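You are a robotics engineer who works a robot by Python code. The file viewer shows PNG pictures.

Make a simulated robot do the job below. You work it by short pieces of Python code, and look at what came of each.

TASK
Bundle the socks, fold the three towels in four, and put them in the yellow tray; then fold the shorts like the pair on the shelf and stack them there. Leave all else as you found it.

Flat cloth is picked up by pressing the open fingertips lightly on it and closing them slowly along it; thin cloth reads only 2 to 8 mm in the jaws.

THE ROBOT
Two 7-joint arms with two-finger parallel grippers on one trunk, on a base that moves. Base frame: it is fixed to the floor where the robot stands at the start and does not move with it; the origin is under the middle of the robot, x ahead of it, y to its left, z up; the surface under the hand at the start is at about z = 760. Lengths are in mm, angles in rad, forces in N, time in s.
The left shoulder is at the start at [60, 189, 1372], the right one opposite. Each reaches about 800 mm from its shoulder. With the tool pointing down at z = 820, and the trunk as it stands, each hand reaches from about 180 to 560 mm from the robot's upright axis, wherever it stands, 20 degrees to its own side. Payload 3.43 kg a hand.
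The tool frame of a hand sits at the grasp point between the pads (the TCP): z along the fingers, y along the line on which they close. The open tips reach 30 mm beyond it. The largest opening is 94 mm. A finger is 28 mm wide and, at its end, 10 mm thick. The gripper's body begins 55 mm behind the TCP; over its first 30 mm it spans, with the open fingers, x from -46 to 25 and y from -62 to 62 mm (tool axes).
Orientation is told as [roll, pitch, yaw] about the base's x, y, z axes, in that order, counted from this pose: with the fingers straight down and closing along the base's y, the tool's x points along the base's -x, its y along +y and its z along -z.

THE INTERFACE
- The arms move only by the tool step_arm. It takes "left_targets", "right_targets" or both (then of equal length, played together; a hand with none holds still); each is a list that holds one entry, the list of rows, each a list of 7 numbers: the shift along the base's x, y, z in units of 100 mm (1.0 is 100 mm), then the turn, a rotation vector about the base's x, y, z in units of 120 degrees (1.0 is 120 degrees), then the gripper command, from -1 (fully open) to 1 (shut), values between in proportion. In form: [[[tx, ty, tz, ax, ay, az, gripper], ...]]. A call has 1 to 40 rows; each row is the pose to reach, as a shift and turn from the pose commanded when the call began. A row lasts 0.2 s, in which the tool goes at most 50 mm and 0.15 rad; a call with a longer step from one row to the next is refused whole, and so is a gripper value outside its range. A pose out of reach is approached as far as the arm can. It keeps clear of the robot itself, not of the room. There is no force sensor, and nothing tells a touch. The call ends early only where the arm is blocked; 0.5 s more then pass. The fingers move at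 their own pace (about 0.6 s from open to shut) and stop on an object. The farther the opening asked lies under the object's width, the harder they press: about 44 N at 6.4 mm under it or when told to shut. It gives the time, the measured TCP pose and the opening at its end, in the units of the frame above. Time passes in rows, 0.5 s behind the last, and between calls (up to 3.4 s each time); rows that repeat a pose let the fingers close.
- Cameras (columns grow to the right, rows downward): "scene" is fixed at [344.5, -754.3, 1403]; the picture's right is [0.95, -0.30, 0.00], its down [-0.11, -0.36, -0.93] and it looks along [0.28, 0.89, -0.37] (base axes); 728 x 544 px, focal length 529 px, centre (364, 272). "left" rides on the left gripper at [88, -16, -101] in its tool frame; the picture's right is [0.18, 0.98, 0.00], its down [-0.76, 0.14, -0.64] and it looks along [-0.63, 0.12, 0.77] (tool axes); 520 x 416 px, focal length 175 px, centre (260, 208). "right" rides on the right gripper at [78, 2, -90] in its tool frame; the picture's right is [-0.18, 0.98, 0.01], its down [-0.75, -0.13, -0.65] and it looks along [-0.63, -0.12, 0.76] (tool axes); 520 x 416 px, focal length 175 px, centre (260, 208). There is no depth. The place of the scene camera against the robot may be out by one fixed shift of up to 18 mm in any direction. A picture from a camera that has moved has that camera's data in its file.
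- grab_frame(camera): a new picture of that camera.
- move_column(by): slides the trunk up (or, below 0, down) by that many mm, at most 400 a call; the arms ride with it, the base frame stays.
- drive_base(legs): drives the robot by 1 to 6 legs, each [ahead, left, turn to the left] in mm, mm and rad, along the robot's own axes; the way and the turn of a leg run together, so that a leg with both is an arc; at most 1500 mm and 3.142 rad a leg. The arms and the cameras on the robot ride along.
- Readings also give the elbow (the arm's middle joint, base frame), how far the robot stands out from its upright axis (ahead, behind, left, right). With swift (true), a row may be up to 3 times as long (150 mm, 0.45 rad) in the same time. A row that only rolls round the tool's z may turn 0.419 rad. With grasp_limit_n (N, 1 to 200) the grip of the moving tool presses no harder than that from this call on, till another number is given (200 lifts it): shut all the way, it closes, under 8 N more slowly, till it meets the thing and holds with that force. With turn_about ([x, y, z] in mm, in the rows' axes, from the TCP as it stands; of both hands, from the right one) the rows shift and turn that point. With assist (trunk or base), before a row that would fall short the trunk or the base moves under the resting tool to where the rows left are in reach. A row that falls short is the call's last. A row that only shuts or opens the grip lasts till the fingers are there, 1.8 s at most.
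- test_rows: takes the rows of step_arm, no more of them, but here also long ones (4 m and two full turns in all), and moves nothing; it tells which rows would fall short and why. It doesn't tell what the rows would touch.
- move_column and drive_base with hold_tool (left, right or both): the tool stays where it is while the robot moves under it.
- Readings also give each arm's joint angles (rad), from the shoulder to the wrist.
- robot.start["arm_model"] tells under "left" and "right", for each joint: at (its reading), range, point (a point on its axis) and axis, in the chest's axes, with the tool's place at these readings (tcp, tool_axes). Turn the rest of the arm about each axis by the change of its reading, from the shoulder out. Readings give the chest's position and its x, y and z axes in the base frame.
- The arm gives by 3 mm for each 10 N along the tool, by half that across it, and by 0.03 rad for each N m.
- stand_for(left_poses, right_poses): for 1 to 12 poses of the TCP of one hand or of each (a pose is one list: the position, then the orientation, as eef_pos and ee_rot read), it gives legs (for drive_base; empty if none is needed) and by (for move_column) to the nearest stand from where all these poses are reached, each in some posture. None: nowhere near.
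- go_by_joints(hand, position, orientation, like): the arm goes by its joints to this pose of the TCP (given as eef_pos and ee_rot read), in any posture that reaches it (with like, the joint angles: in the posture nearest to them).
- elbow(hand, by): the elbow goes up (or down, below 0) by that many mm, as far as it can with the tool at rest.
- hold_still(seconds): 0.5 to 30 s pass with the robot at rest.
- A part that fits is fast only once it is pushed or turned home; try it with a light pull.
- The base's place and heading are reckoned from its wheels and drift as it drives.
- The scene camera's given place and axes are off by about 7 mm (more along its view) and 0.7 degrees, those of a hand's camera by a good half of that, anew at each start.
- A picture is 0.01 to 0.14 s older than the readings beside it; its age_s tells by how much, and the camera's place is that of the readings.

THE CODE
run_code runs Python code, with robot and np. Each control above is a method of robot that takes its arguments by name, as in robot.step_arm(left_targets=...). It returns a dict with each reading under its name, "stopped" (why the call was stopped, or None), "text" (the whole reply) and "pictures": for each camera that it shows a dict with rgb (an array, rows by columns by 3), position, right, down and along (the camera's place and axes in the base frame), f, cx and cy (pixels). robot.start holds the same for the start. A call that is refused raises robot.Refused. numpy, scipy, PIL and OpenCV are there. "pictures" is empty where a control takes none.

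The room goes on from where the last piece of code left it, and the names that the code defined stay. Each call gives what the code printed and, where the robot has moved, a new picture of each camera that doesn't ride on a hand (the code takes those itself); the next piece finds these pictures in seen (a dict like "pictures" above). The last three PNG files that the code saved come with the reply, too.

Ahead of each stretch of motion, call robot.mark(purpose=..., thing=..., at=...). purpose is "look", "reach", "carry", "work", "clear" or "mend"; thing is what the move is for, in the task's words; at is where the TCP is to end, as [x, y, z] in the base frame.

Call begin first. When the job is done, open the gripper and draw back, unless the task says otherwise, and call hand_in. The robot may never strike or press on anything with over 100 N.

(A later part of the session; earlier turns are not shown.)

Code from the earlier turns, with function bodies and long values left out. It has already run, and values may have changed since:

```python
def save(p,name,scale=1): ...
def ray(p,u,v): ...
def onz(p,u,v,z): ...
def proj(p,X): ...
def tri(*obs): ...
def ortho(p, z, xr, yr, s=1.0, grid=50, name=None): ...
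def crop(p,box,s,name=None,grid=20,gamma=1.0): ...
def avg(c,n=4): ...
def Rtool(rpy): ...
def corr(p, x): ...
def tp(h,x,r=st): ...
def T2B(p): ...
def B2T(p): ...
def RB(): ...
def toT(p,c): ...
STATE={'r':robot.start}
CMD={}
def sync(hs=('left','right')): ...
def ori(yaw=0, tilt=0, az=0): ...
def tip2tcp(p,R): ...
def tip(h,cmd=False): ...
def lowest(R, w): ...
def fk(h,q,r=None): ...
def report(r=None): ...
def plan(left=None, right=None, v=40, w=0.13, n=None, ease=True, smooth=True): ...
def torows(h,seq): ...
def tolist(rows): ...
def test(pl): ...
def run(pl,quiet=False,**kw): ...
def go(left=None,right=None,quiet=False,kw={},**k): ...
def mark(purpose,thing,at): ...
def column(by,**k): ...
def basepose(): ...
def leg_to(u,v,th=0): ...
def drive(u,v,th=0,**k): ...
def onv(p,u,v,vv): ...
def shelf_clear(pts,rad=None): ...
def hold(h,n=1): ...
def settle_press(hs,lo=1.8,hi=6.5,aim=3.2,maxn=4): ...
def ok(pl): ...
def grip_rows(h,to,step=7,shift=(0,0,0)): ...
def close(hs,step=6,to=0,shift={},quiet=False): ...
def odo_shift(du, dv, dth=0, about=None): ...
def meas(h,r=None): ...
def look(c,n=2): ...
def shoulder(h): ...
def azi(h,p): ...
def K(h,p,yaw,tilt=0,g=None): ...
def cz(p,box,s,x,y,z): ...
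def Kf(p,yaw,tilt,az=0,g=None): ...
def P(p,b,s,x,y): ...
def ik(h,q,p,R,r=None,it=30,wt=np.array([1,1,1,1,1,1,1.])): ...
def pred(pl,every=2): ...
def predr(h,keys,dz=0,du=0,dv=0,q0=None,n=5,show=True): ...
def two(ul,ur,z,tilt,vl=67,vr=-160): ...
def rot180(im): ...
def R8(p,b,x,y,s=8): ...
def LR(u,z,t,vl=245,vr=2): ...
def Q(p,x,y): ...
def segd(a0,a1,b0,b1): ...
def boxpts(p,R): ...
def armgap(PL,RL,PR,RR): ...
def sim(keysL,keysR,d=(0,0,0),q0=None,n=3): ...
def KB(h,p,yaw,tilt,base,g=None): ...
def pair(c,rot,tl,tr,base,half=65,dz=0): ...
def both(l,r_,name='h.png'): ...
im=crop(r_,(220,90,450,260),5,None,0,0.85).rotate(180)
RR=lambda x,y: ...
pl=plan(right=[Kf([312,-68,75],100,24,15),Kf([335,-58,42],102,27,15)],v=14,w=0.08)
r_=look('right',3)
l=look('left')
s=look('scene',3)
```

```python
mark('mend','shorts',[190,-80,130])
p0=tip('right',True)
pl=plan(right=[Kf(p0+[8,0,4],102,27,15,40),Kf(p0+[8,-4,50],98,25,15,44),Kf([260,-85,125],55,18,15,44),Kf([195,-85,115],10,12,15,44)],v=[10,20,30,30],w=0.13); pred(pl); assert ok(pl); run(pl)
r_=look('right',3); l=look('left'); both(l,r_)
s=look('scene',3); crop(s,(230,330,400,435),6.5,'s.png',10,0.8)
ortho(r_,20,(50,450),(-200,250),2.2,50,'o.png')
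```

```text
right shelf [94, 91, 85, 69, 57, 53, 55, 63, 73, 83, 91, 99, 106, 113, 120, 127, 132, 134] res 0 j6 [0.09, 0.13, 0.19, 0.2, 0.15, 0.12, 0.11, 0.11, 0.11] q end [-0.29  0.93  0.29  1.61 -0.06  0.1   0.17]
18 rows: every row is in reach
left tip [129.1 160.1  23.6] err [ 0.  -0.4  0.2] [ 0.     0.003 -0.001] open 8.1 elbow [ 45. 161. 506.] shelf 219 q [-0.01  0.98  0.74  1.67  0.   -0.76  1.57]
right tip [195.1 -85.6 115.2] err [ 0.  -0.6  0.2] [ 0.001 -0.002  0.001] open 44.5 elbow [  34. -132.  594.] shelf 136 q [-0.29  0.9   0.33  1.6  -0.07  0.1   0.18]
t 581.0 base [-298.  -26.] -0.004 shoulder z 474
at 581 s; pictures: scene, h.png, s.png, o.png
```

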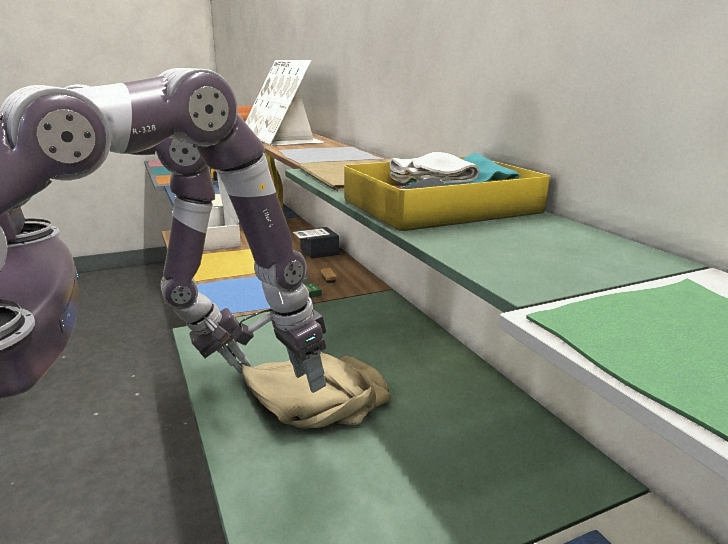

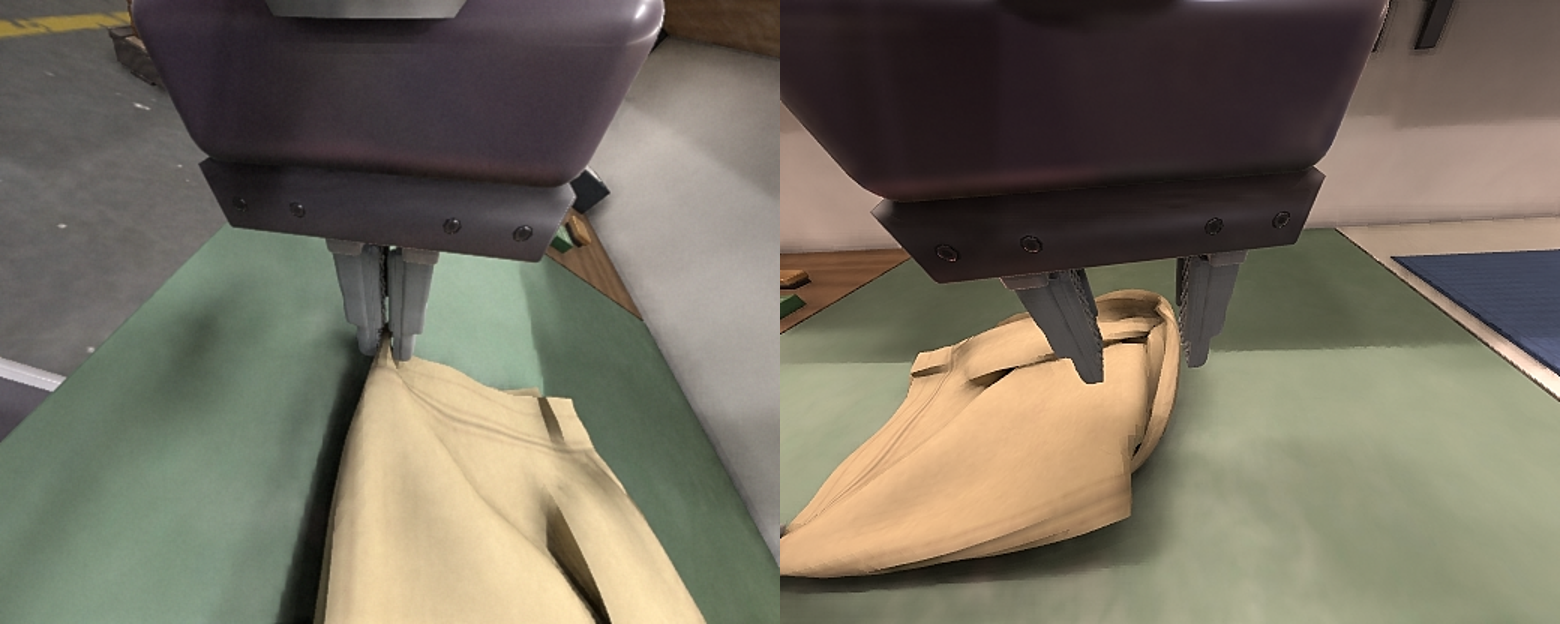

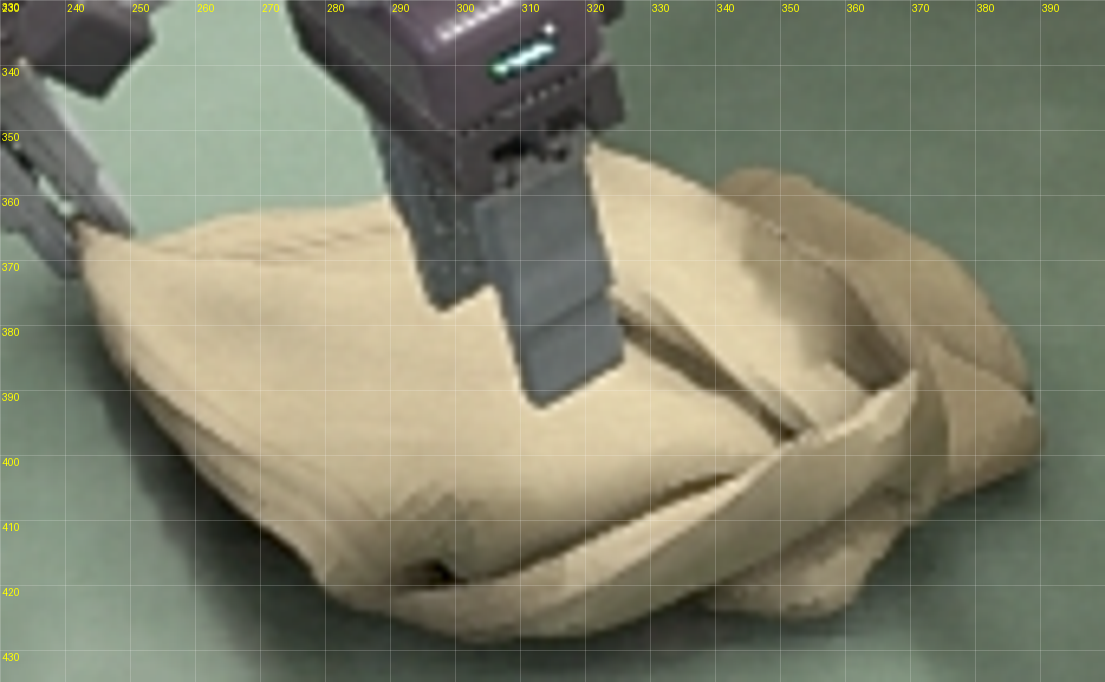

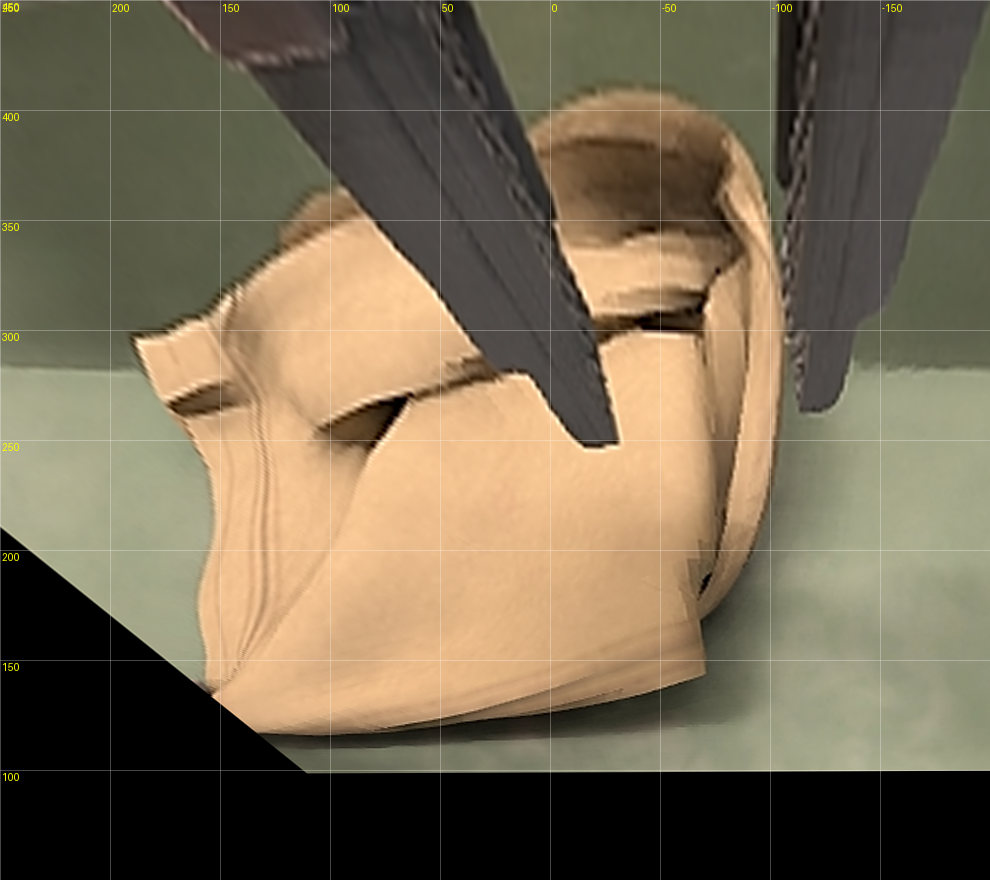

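```python
for px in[(315,414),(315,420),(315,428),(330,407),(330,413),(330,424),(345,401)]:
    o,d=ray(s,*px); print(px,[ (o+(v-o[1])/d[1]*d).round().tolist() for v in(-75,-85,-95)])
ortho(r_,30,(120,400),(-140,-20),4,20,'o.png'); print(r_['position'])
```

```text
(315, 414) [[203.0, -75.0, 28.0], [200.0, -85.0, 35.0], [196.0, -95.0, 43.0]]
(315, 420) [[203.0, -75.0, 14.0], [199.0, -85.0, 22.0], [196.0, -95.0, 30.0]]
(315, 428) [[202.0, -75.0, -4.0], [199.0, -85.0, 4.0], [196.0, -95.0, 12.0]]
(330, 407) [[234.0, -75.0, 35.0], [230.0, -85.0, 42.0], [226.0, -95.0, 50.0]]
(330, 413) [[233.0, -75.0, 21.0], [230.0, -85.0, 29.0], [226.0, -95.0, 37.0]]
(330, 424) [[233.0, -75.0, -4.0], [229.0, -85.0, 4.0], [226.0, -95.0, 12.0]]
(345, 401) [[265.0, -75.0, 40.0], [261.0, -85.0, 47.0], [256.0, -95.0, 55.0]]
[  92.852 -107.059  224.297]
at 581 s; pictures: o.png
```

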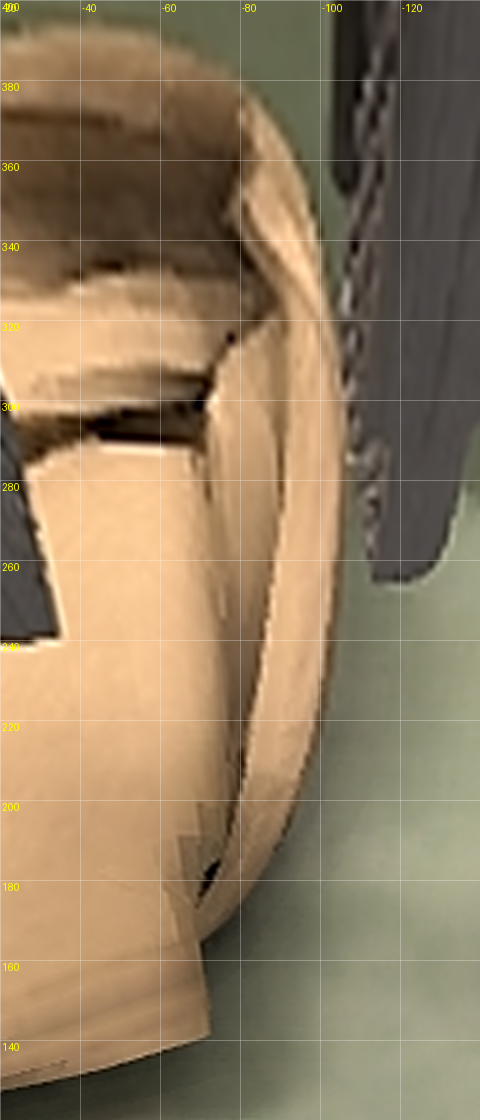

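```python
mark('mend','shorts',[222,-95,46])
pl=plan(right=[Kf([219,-96,62],-9,8,5,34),Kf([222,-96,17],-10,8,0,34)],v=[22,14],w=0.1); pred(pl); assert ok(pl); run(pl)
r0=look('right',2)
close(['right'],step=6,shift={'right':(1,7,0)})
pl=plan(right=[Kf([226,-112,50],-5,9,0)],v=14,w=0.08); run(pl)
r_=look('right',2); both(r0,r_)
s=look('scene',3); crop(s,(230,330,400,445),6.5,'s.png',10,0.8)
```

```text
right shelf [131, 125, 118, 114, 114, 118, 121, 124, 125] res 0 j6 [0.12, 0.2, 0.25, 0.25, 0.25] q end [-0.27  1.28  0.26  1.21 -0.15  0.25  0.58]
9 rows: every row is in reach
left tip [128.9 160.   23.7] err [-0.2 -0.5  0.3] [0.    0.001 0.   ] open 8.1 elbow [ 45. 161. 507.] shelf 220 q [-0.01  0.98  0.74  1.67 -0.   -0.76  1.57]
right tip [221.7 -96.6  17.7] err [-0.3 -0.8  0.7] [ 0.003 -0.002  0.006] open 34.1 elbow [  60. -132.  492.] shelf 126 q [-0.27  1.27  0.27  1.23 -0.14  0.24  0.57]
t 583.4 base [-298.  -26.] -0.004 shoulder z 474
left tip [129.  160.1  23.7] err [-0.1 -0.4  0.3] [0.    0.002 0.   ] open 8.1 elbow [ 45. 161. 506.] shelf 219 q [-0.01  0.98  0.74  1.67  0.   -0.76  1.57]
right tip [222.5 -89.2  17.2] err [-0.3 -0.1  0.2] [-0.003  0.005 -0.001] open 3.4 elbow [  60. -126.  489.] shelf 125 q [-0.29  1.28  0.26  1.21 -0.16  0.26  0.61]
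t 585.3 base [-298.  -26.] -0.004 shoulder z 474
left tip [129.1 160.2  23.6] err [ 0.1 -0.3  0.2] [0.    0.002 0.   ] open 8.1 elbow [ 45. 161. 506.] shelf 219 q [-0.01  0.98  0.74  1.67  0.   -0.76  1.57]
right tip [ 225.9 -112.2   49.8] err [ 0.1 -0.1 -0.1] [-0.003  0.005 -0.003] open 3.1 elbow [  60. -142.  523.] shelf 115 q [-0.24  1.16  0.28  1.32 -0.17  0.23  0.48]
t 586.9 base [-298.  -26.] -0.004 shoulder z 474
at 587 s; pictures: scene, h.png, s.png
```

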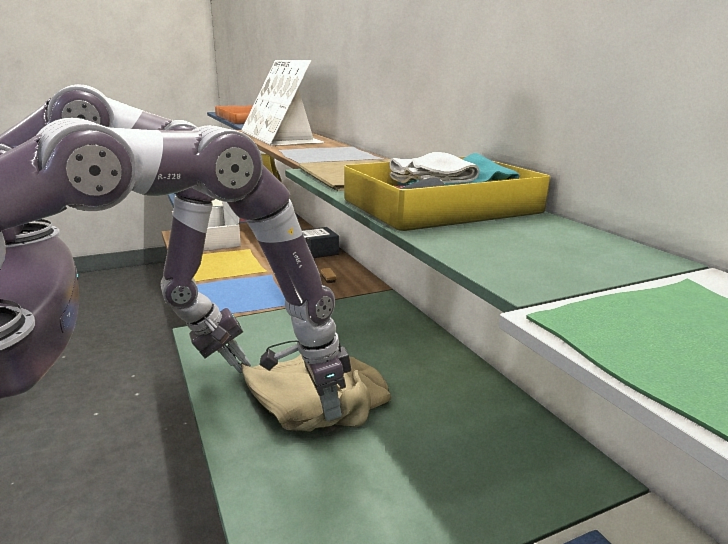

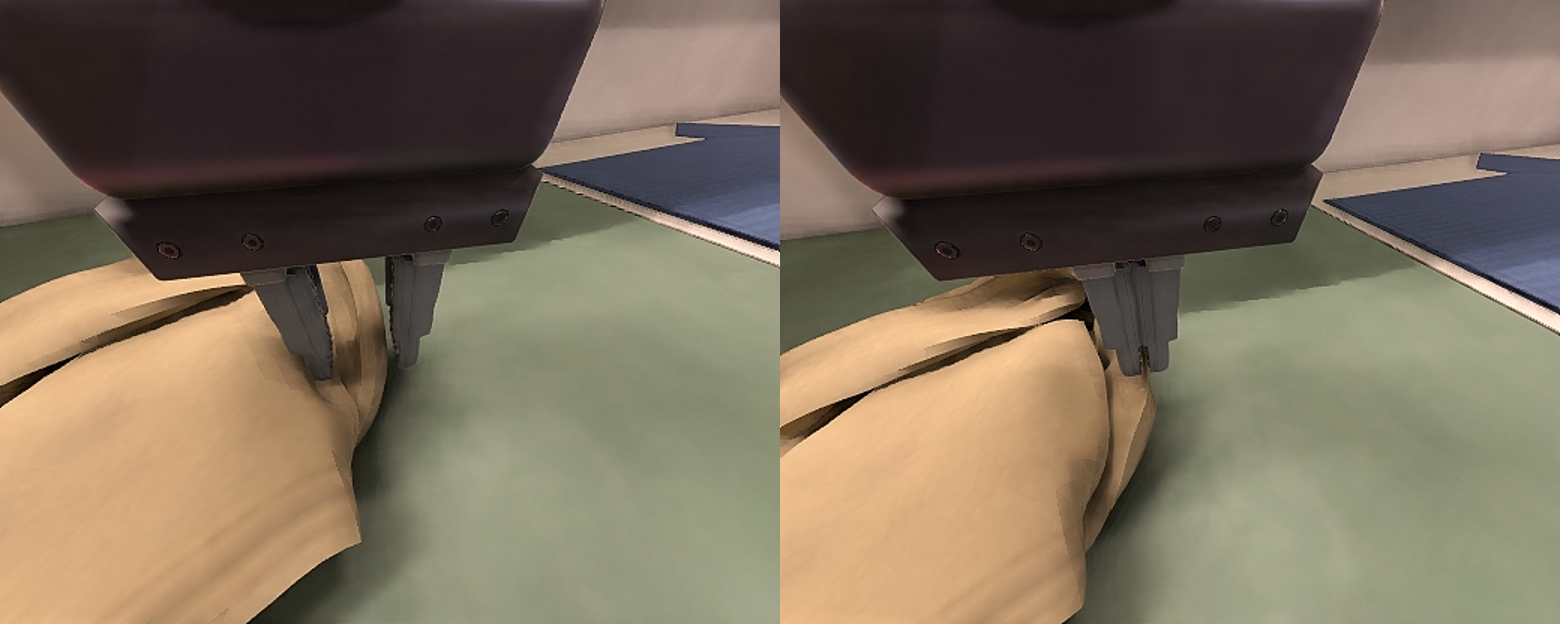

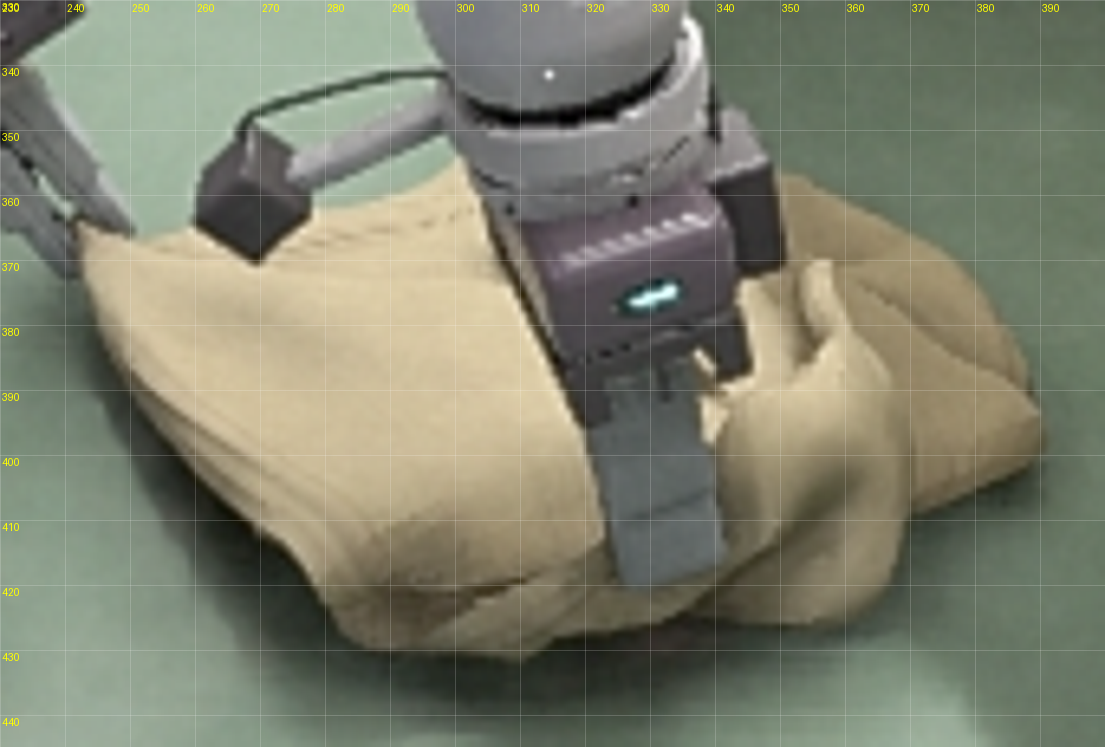

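```python
mark('mend','shorts',[370,-175,65])
pl=plan(right=[Kf([250,-155,36],20,12,0),Kf([305,-178,36],55,18,3),Kf([368,-178,40],88,28,5)],v=16,w=0.11); pred(pl); assert ok(pl); run(pl)
r_=look('right',2); l=look('left'); both(l,r_)
s=look('scene',3); crop(s,(230,330,440,475),5.2,'s.png',10,0.8)
```

```text
right shelf [115, 114, 113, 111, 109, 106, 103, 99, 95, 91, 88, 87, 85, 84, 82, 80, 80] res 0 j6 [0.22, 0.19, 0.17, 0.16, 0.16, 0.16, 0.13, 0.11, 0.11] q end [-0.06  1.5   0.05  0.99  0.14  0.11 -1.62]
17 rows: every row is in reach
left tip [129.2 160.1  23.8] err [ 0.1 -0.4  0.4] [0.    0.002 0.   ] open 8.1 elbow [ 45. 161. 506.] shelf 220 q [-0.01  0.98  0.74  1.68 -0.   -0.76  1.57]
right tip [ 367.7 -178.3   39.4] err [-0.3 -0.3 -0.6] [-0.003 -0.001  0.003] open 3.4 elbow [  78. -197.  455.] shelf 81 q [-0.06  1.49  0.06  1.    0.16  0.1  -1.64]
t 590.7 base [-298.  -26.] -0.004 shoulder z 474
at 591 s; pictures: scene, h.png, s.png
```

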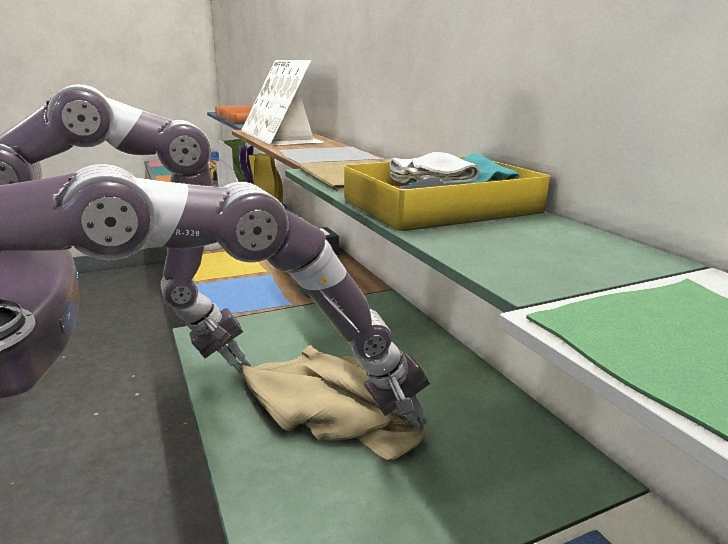

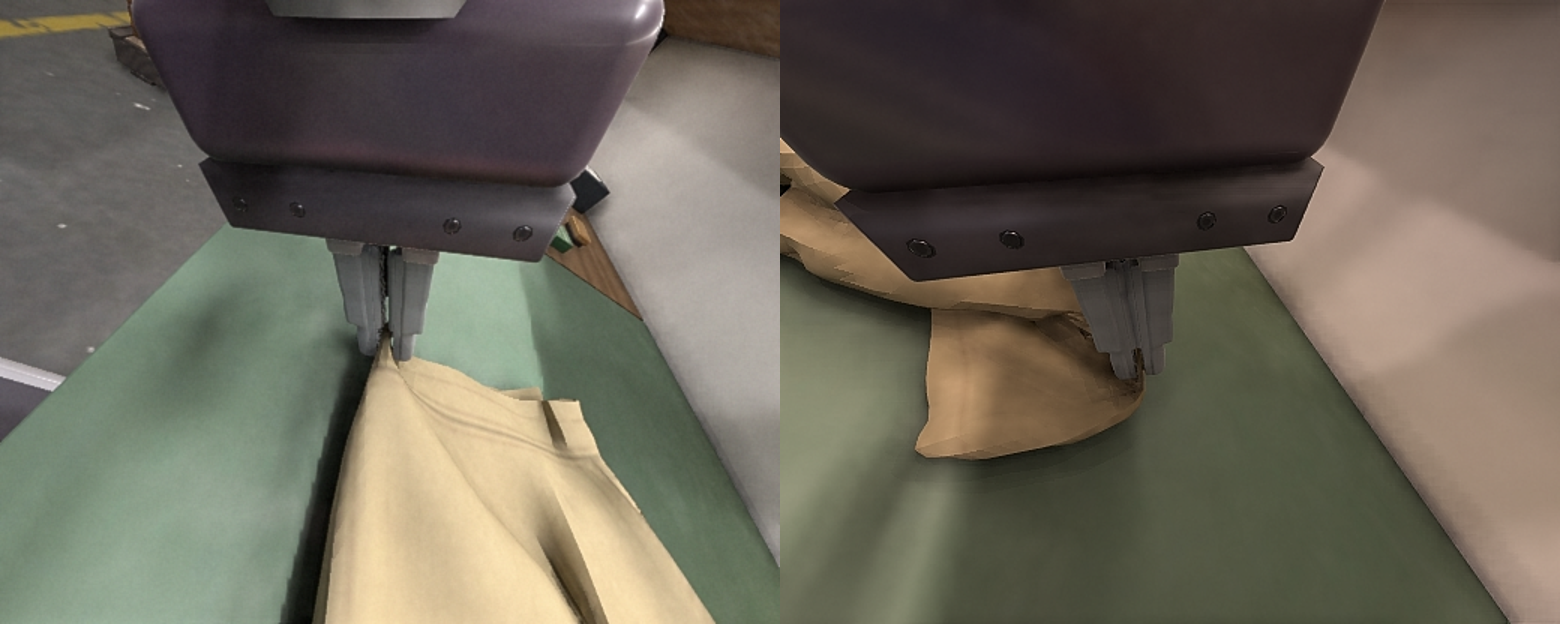

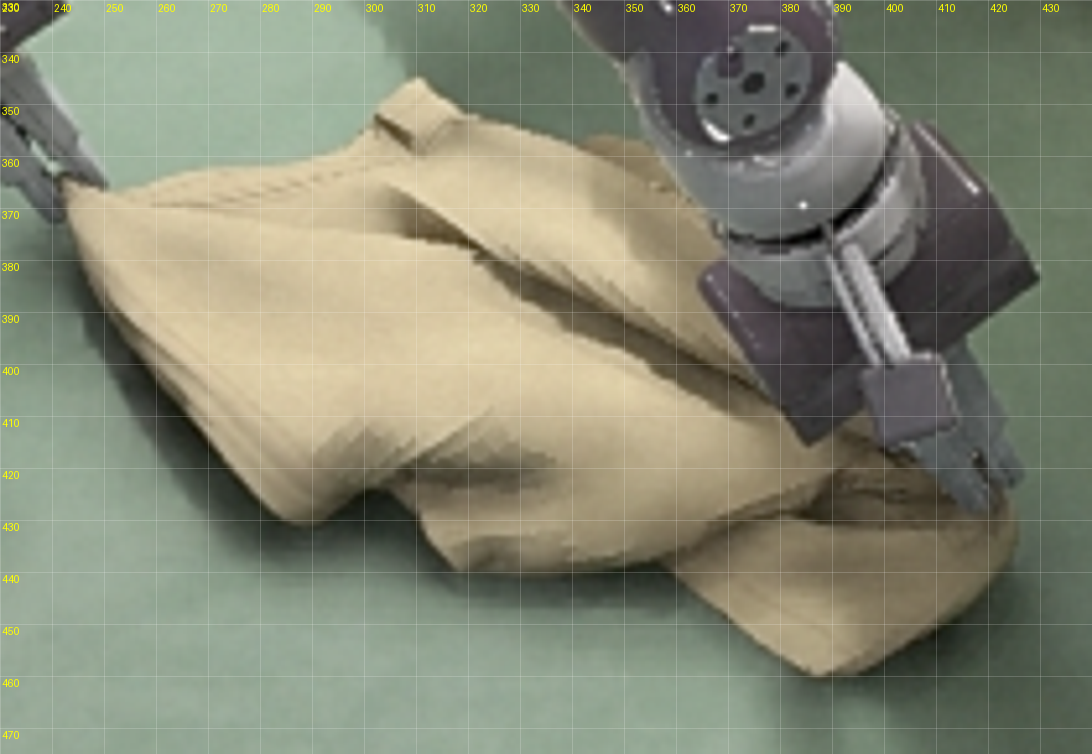

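```python
RR2=lambda p,x,y:(p,520-(x-780)/1.5,416-y/1.5)
print('corner',tri((s,388,459),RR2(r_,920,452)),onz(s,388,459,8).round())
mark('mend','shorts',[305,-190,110])
p0=tip('right',True)
pl=plan(right=[Kf(p0+[8,0,0],88,28,5,40),Kf(p0+[6,-4,48],80,26,5,42),Kf([315,-195,100],20,22,3,42)],v=[10,20,30],w=0.13); pred(pl); assert ok(pl); run(pl,quiet=True)
column(-110,hold_tool='both'); print(STATE['r']['text'][-500:])
r_=look('right',3); l=look('left'); both(l,r_)
s=look('scene',3); crop(s,(230,330,440,475),5.2,'s.png',10,0.8)
ortho(r_,8,(130,450),(-300,50),3,50,'o.png')
```

```text
corner (array([ 285.4, -214.2,    4. ]), [2.5, 2.5]) [ 284. -221.    8.]
right shelf [78, 76, 71, 54, 43, 41, 41, 42, 44, 48, 53, 59, 65, 68] res 0 j6 [0.12, 0.16, 0.21, 0.21, 0.19, 0.16, 0.11] q end [-0.03  1.2   0.1   1.36  0.08  0.1  -0.4 ]
14 rows: every row is in reach
left tip [129.1 160.   25.1] err [0. 0. 0.] [0. 0. 0.] open 8.1 elbow [ 44. 161. 508.] shelf 221 q [-0.01  0.96  0.76  1.67  0.   -0.75  1.57]
right tip [ 315.3 -195.2  100.8] err [0. 0. 0.] [0. 0. 0.] open 42.4 elbow [  69. -205.  544.] shelf 69 q [-0.03  1.17  0.13  1.35  0.09  0.1  -0.41]
t 596.2 base [-298.  -26.] -0.004 shoulder z 473
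.0, -45.4, 886.6]
right_ee_rot: [-0.117, -0.366, 0.506]
right_opening: 42.4
right_joint angles: [-0.033, 1.169, 0.133, 1.353, 0.093, 0.101, -0.412]
right_elbow: [385.0, -86.0, 1302.2]
right hand out of reach, approached as far as the arm can: row 1
trunk travel left (down, up): [-803.0, 187.0]
robot x, y, heading: [-1.7, 43.1, 0.129]
stands out: [640.0, 260.0, 260.0, 260.0]
chest position: [-0.2, 44.3, 1230.3]
chest axes: [[0.9916, 0.1292, -0.0024], [-0.1292, 0.9916, 0.0], [0.0023, 0.0003, 1.0]]
at 596 s; pictures: scene, h.png, s.png, o.png
```

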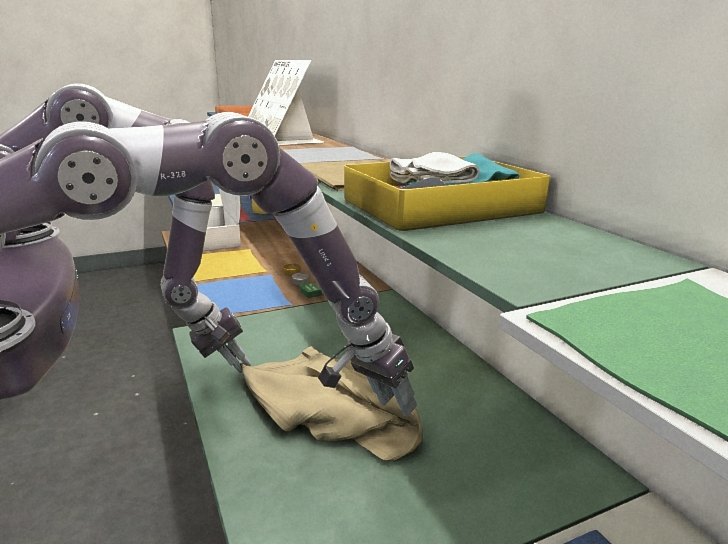

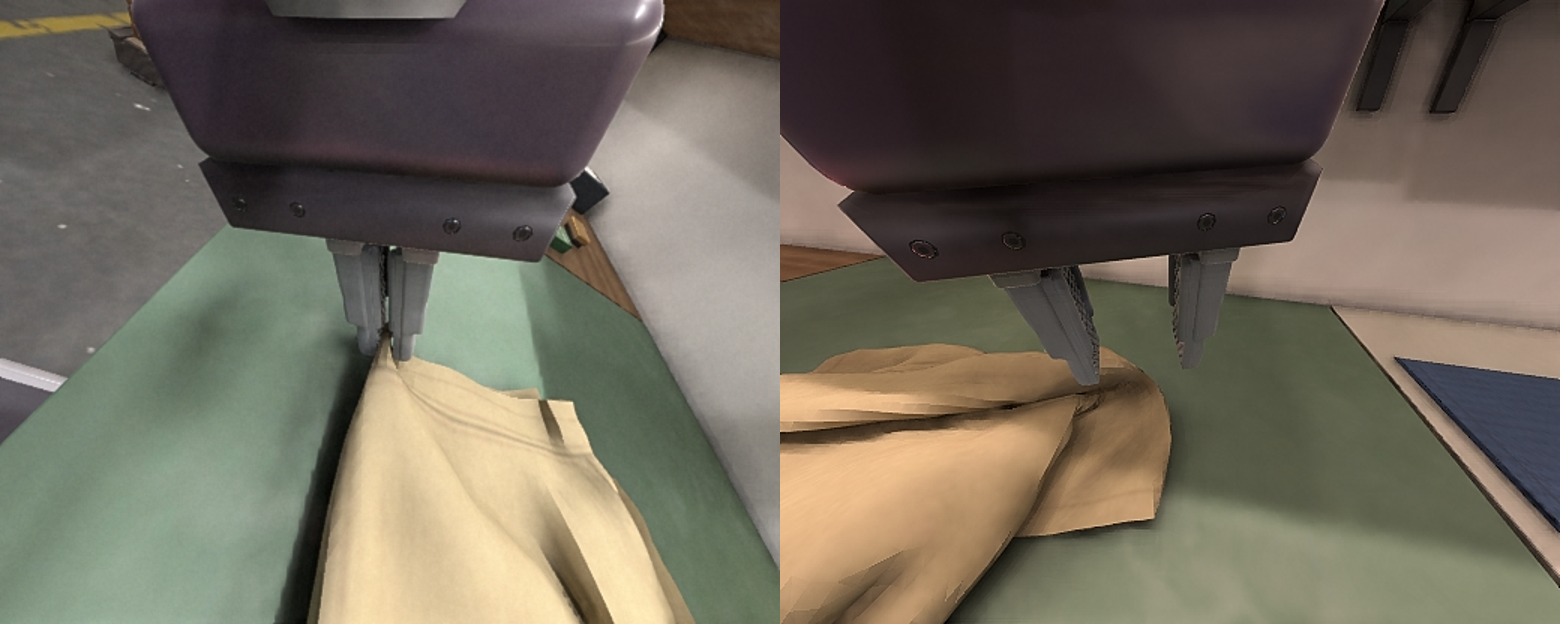

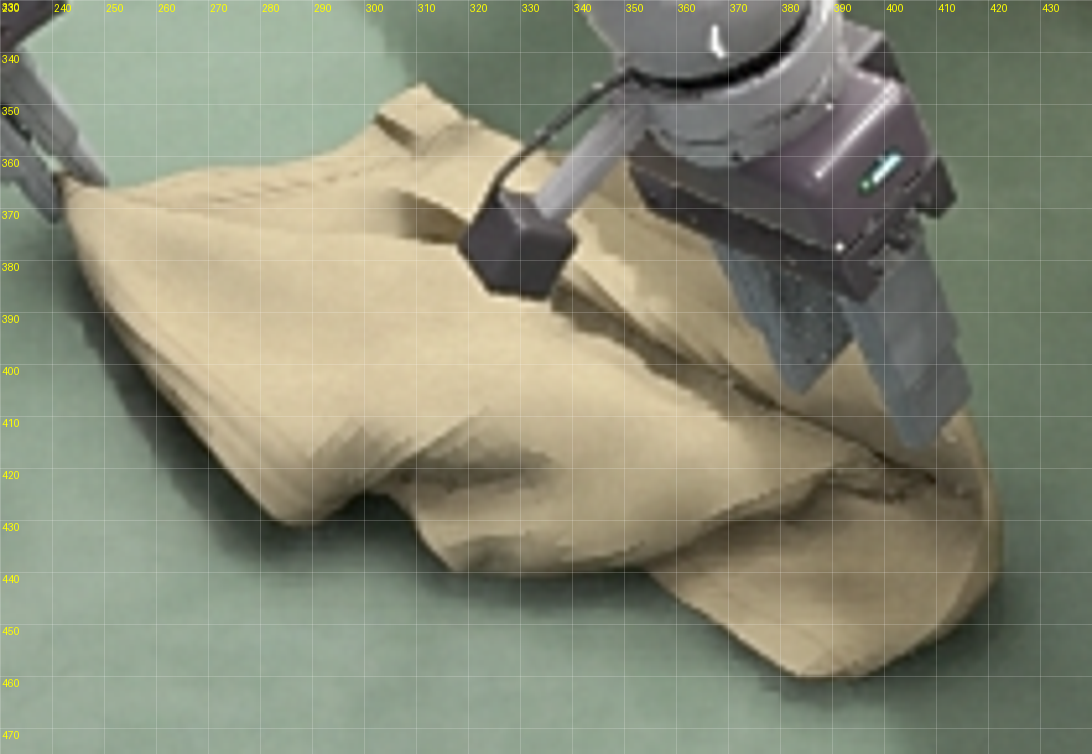

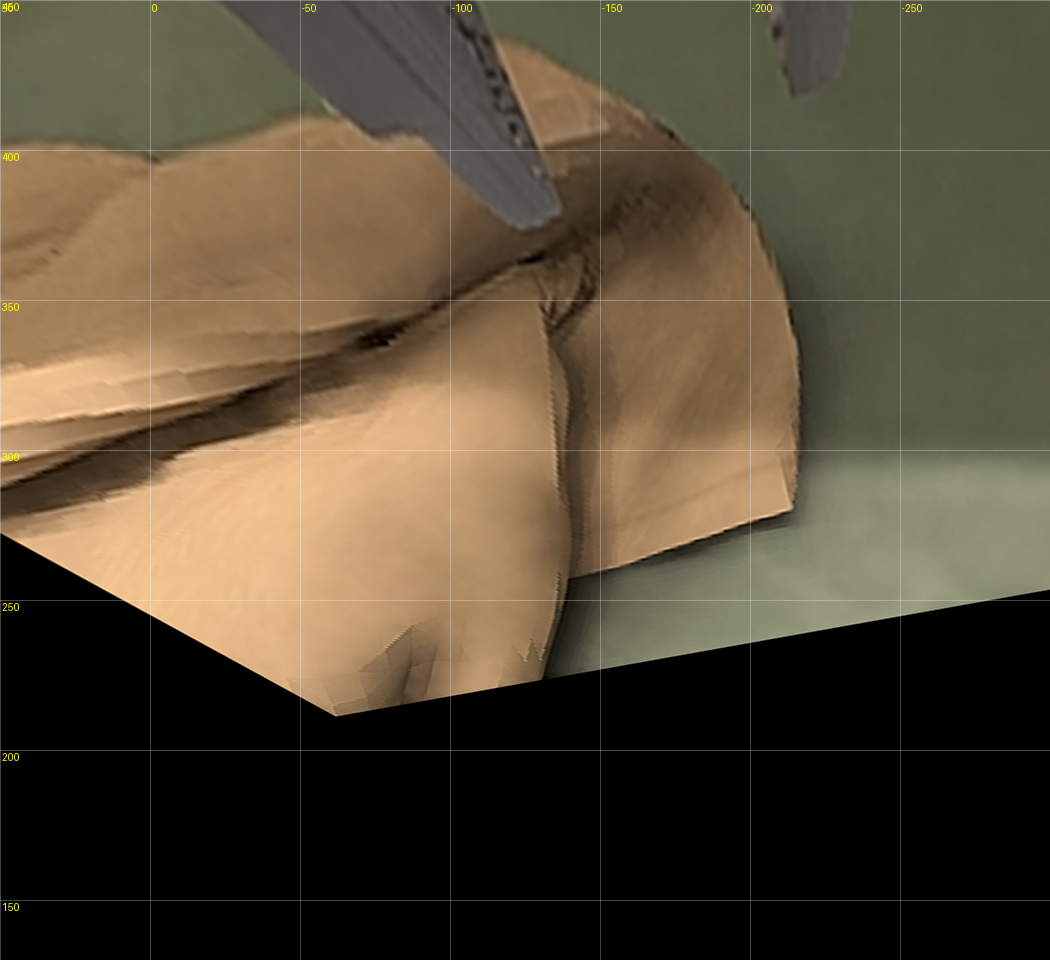

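```python
mark('mend','shorts',[303,-203,35])
pl=plan(right=[Kf([303,-204,40],2,21,2,38),Kf([303,-204,4.0],0,21,0,38)],v=[24,12],w=0.1); pred(pl); assert ok(pl); run(pl,quiet=True)
settle_press(['right'])
close(['right'],step=6,shift={'right':(0,10,0)})
ksp=[Kf([296,-215,70],20,22,0),Kf([275,-238,165],60,26,-3),Kf([330,-262,115],92,33,-4),Kf([392,-272,22],102,36,-5)]
pl=plan(right=ksp,v=20,w=0.11); pred(pl); print(ok(pl))
```

```text
right shelf [73, 82, 91, 97, 102, 106, 109, 111] res 0 j6 [0.1, 0.06, 0.05, 0.05] q end [-0.02  1.47  0.08  1.17 -0.13  0.05  0.15]
8 rows: every row is in reach
pressed: {'right': (np.float64(7.8), np.float64(3.7))}
left tip [129.  160.1  25.2] err [-0.2  0.1  0.1] [-0.    -0.001 -0.001] open 8.1 elbow [ 43. 161. 507.] shelf 221 q [-0.    0.96  0.76  1.67 -0.   -0.75  1.57]
right tip [ 304.7 -194.5    8.4] err [ 1.6 -0.4  4.3] [-0.002 -0.005  0.001] open 2.6 elbow [  73. -200.  460.] shelf 112 q [-0.05  1.41  0.19  1.11 -0.29  0.06  0.33]
t 600.3 base [-298.  -26.] -0.004 shoulder z 473
right shelf [110, 105, 100, 97, 95, 94, 91, 88, 86, 85, 86, 88, 87, 87, 87, 89, 91, 92, 94, 96, 99, 103, 105] res 0 j6 [0.06, 0.02, 0.0, 0.02, 0.02, 0.0, 0.01, 0.0, -0.01, -0.01, -0.01, -0.0] q end [ 0.09  1.59  0.14  0.79 -1.17 -0.   -0.7 ]
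23 rows: every row is in reach
True
at 600 s; pictures: scene
```

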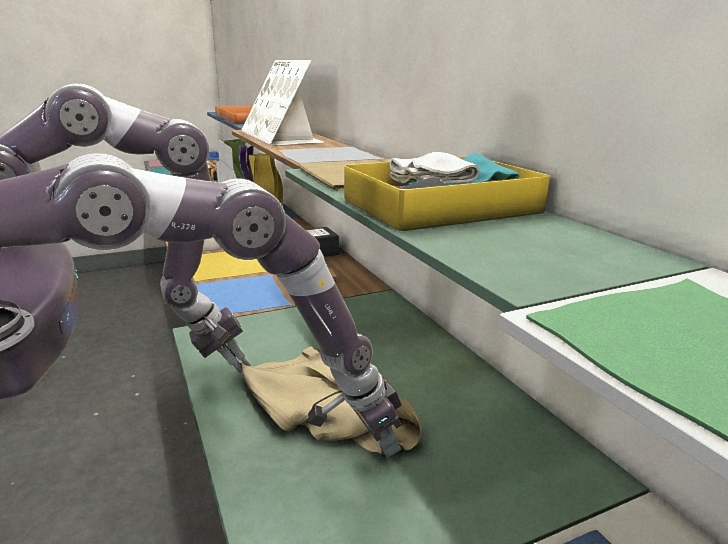

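```python
mark('mend','shorts',[385,-272,50])
ksp=[K('right',[296,-215,70],20,18),K('right',[272,-238,165],60,21),K('right',[328,-262,115],92,27),K('right',[392,-274,24],102,31)]
pl=plan(right=ksp,v=20,w=0.11); pred(pl); assert ok(pl); run(pl)
r_=look('right',2); l=look('left'); both(l,r_)
s=look('scene',3); crop(s,(230,330,470,510),4.6,'s.png',10,0.8)
ortho(s,15,(50,500),(-350,250),1.8,50,'o.png')
```

```text
right shelf [108, 100, 92, 84, 80, 77, 76, 74, 74, 74, 74, 75, 74, 72, 70, 69, 70, 69, 69, 72, 77, 84, 88] res 0 j6 [0.07, 0.1, 0.13, 0.11, 0.09, 0.06, 0.03, 0.02, 0.0, 0.03, 0.08, 0.15] q end [ 0.09  1.79 -0.26  0.93  0.    0.15 -1.88]
23 rows: every row is in reach
left tip [129.3 159.7  25.1] err [ 0.2 -0.2  0. ] [-0.    -0.001 -0.001] open 8.1 elbow [ 44. 161. 508.] shelf 220 q [-0.    0.96  0.76  1.67 -0.   -0.76  1.57]
right tip [ 391.  -273.8   24.1] err [-1.1  0.2  0.1] [-0.001 -0.002 -0.   ] open 2.6 elbow [  76. -245.  420.] shelf 88 q [ 0.09  1.73 -0.2   0.95  0.    0.12 -1.88]
t 605.3 base [-298.  -26.] -0.004 shoulder z 474
at 606 s; pictures: scene, h.png, s.png, o.png
```

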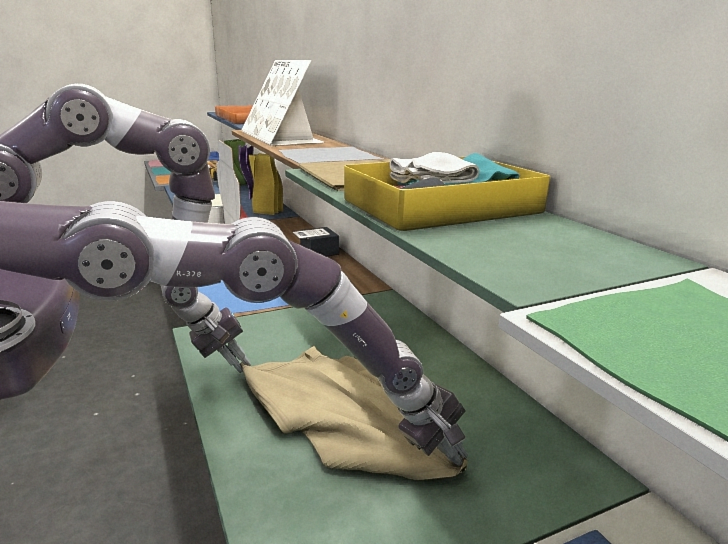

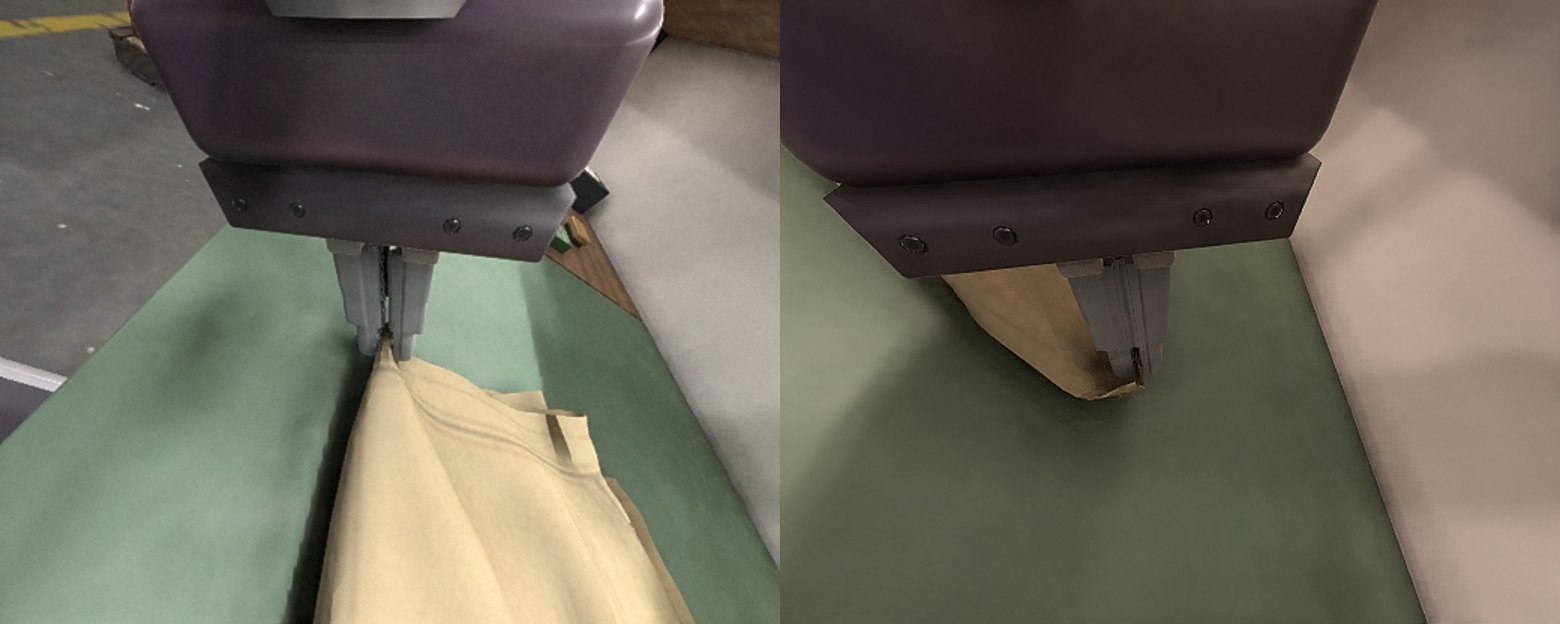

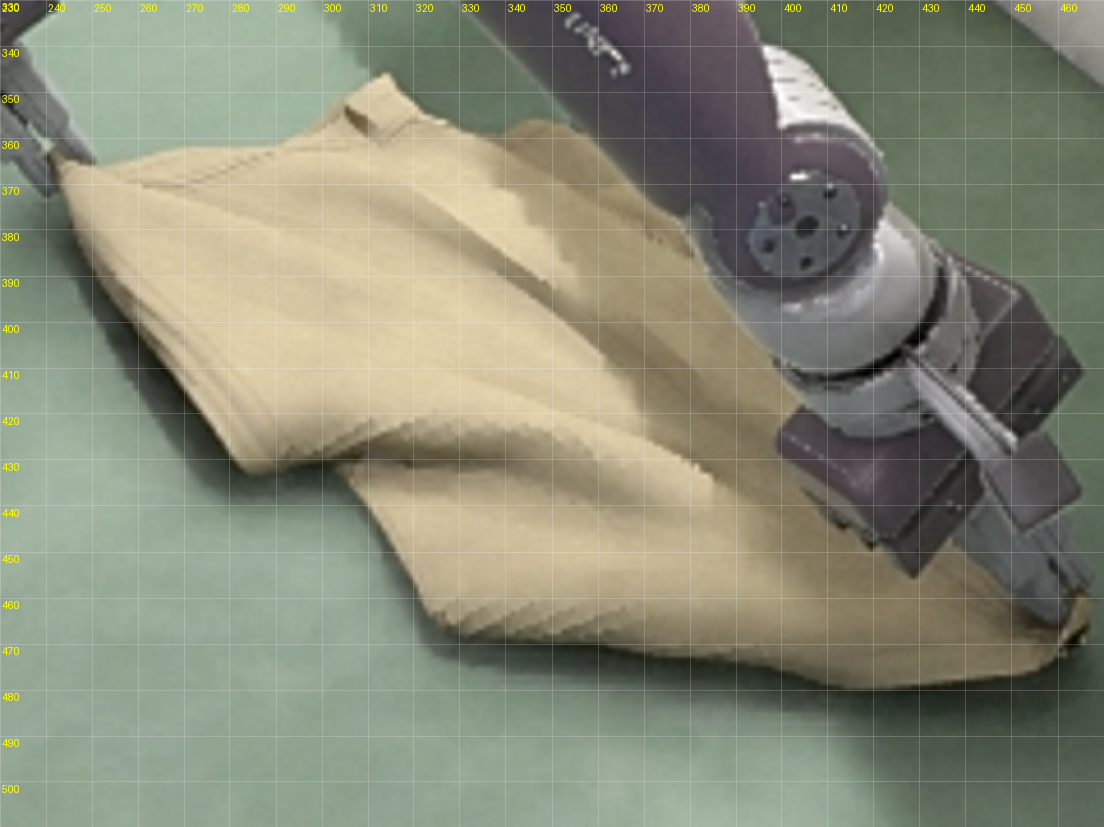

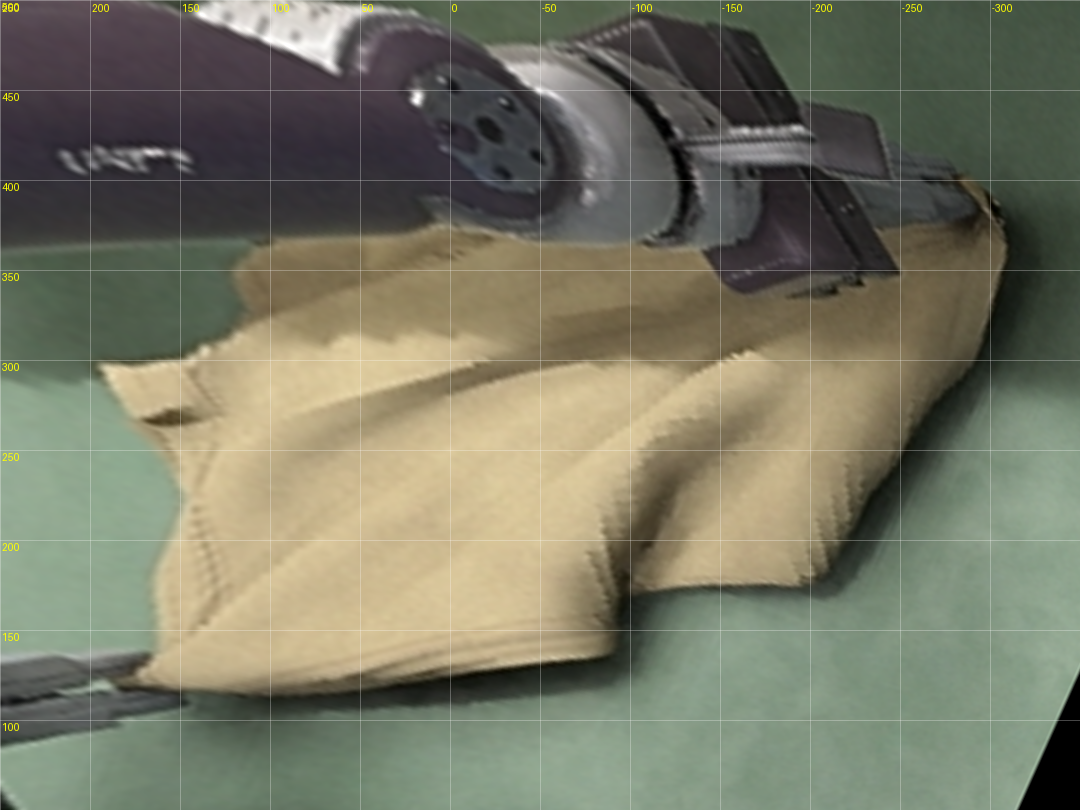

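```python
pL=tip('left',True); pR=tip('right',True)
kL=[(pL+[-6,0,4],CMD['left'][1],42),(pL+[-8,0,50],CMD['left'][1],46),K('left',[130,60,135],45,18,56),Kf([150,-70,125],0,20,-15,60)]
kR=[(pR+[8,0,4],CMD['right'][1],42),(pR+[4,0,45],CMD['right'][1],46),K('right',[345,-170,105],50,27,56),Kf([335,-68,105],0,25,14,60)]
sim(kL,kR)
sim([kL[-1],Kf([160,-82,8],0,15,0)],[kR[-1],Kf([340,-68,8],0,25,14)])
pl=plan(left=kL,right=kR,v=[10,22,34,34],w=0.13); pred(pl); print(ok(pl))
```

```text
[123. 160.  29.] [ 400. -274.   28.] res 0 gap 262 336 shelf 83 qL [-0.   1.7 -0.  -0.8  1.6] qR [ 0.1  0.9 -0.   0.2 -1.9]
[121. 160.  75.] [ 396. -274.   69.] res 0 gap 262 340 shelf 57 qL [-0.   1.8 -0.  -0.7  1.6] qR [ 0.1  1.1 -0.   0.1 -1.9]
[130  60 135] [ 345 -170  105] res 0 gap 169 171 shelf 54 qL [-0.3  1.9 -0.  -0.2  1.1] qR [-0.1  1.4 -0.   0.  -0.8]
[150 -70 125] [335 -68 105] res 0 gap 5 29 shelf 58 qL [-0.6  1.8  0.8 -0.2 -0.2] qR [-0.3  1.3 -0.   0.1  0.3]
[150 -70 125] [335 -68 105] res 0 gap 6 29 shelf 58 qL [-0.6  1.8  0.8 -0.2 -0.2] qR [-0.3  1.3 -0.   0.1  0.3]
[160 -82   8] [340 -68   8] res 0 gap -27 9 shelf 73 qL [-0.6  1.6  1.7 -0.2 -1.1] qR [-0.3  1.  -0.   0.2  0.3]
left shelf [220, 222, 224, 232, 240, 243, 245, 239, 230, 222, 214, 207, 205, 204, 202, 201, 199, 197, 196, 196] res 0 j6 [-0.75, -0.76, -0.72, -0.6, -0.46, -0.31, -0.22, -0.2, -0.18, -0.17] q end [-0.6   0.95  0.14  1.84  0.76 -0.17 -0.17]
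right shelf [87, 85, 79, 64, 55, 51, 49, 49, 51, 54, 57, 60, 60, 60, 59, 59, 59, 59, 58, 58] res 0 j6 [0.16, 0.18, 0.14, 0.12, 0.08, 0.05, 0.06, 0.09, 0.11, 0.14] q end [-0.25  1.38 -0.16  1.35 -0.02  0.14  0.27]
20 rows: every row is in reach
True
at 606 s; pictures: scene
```

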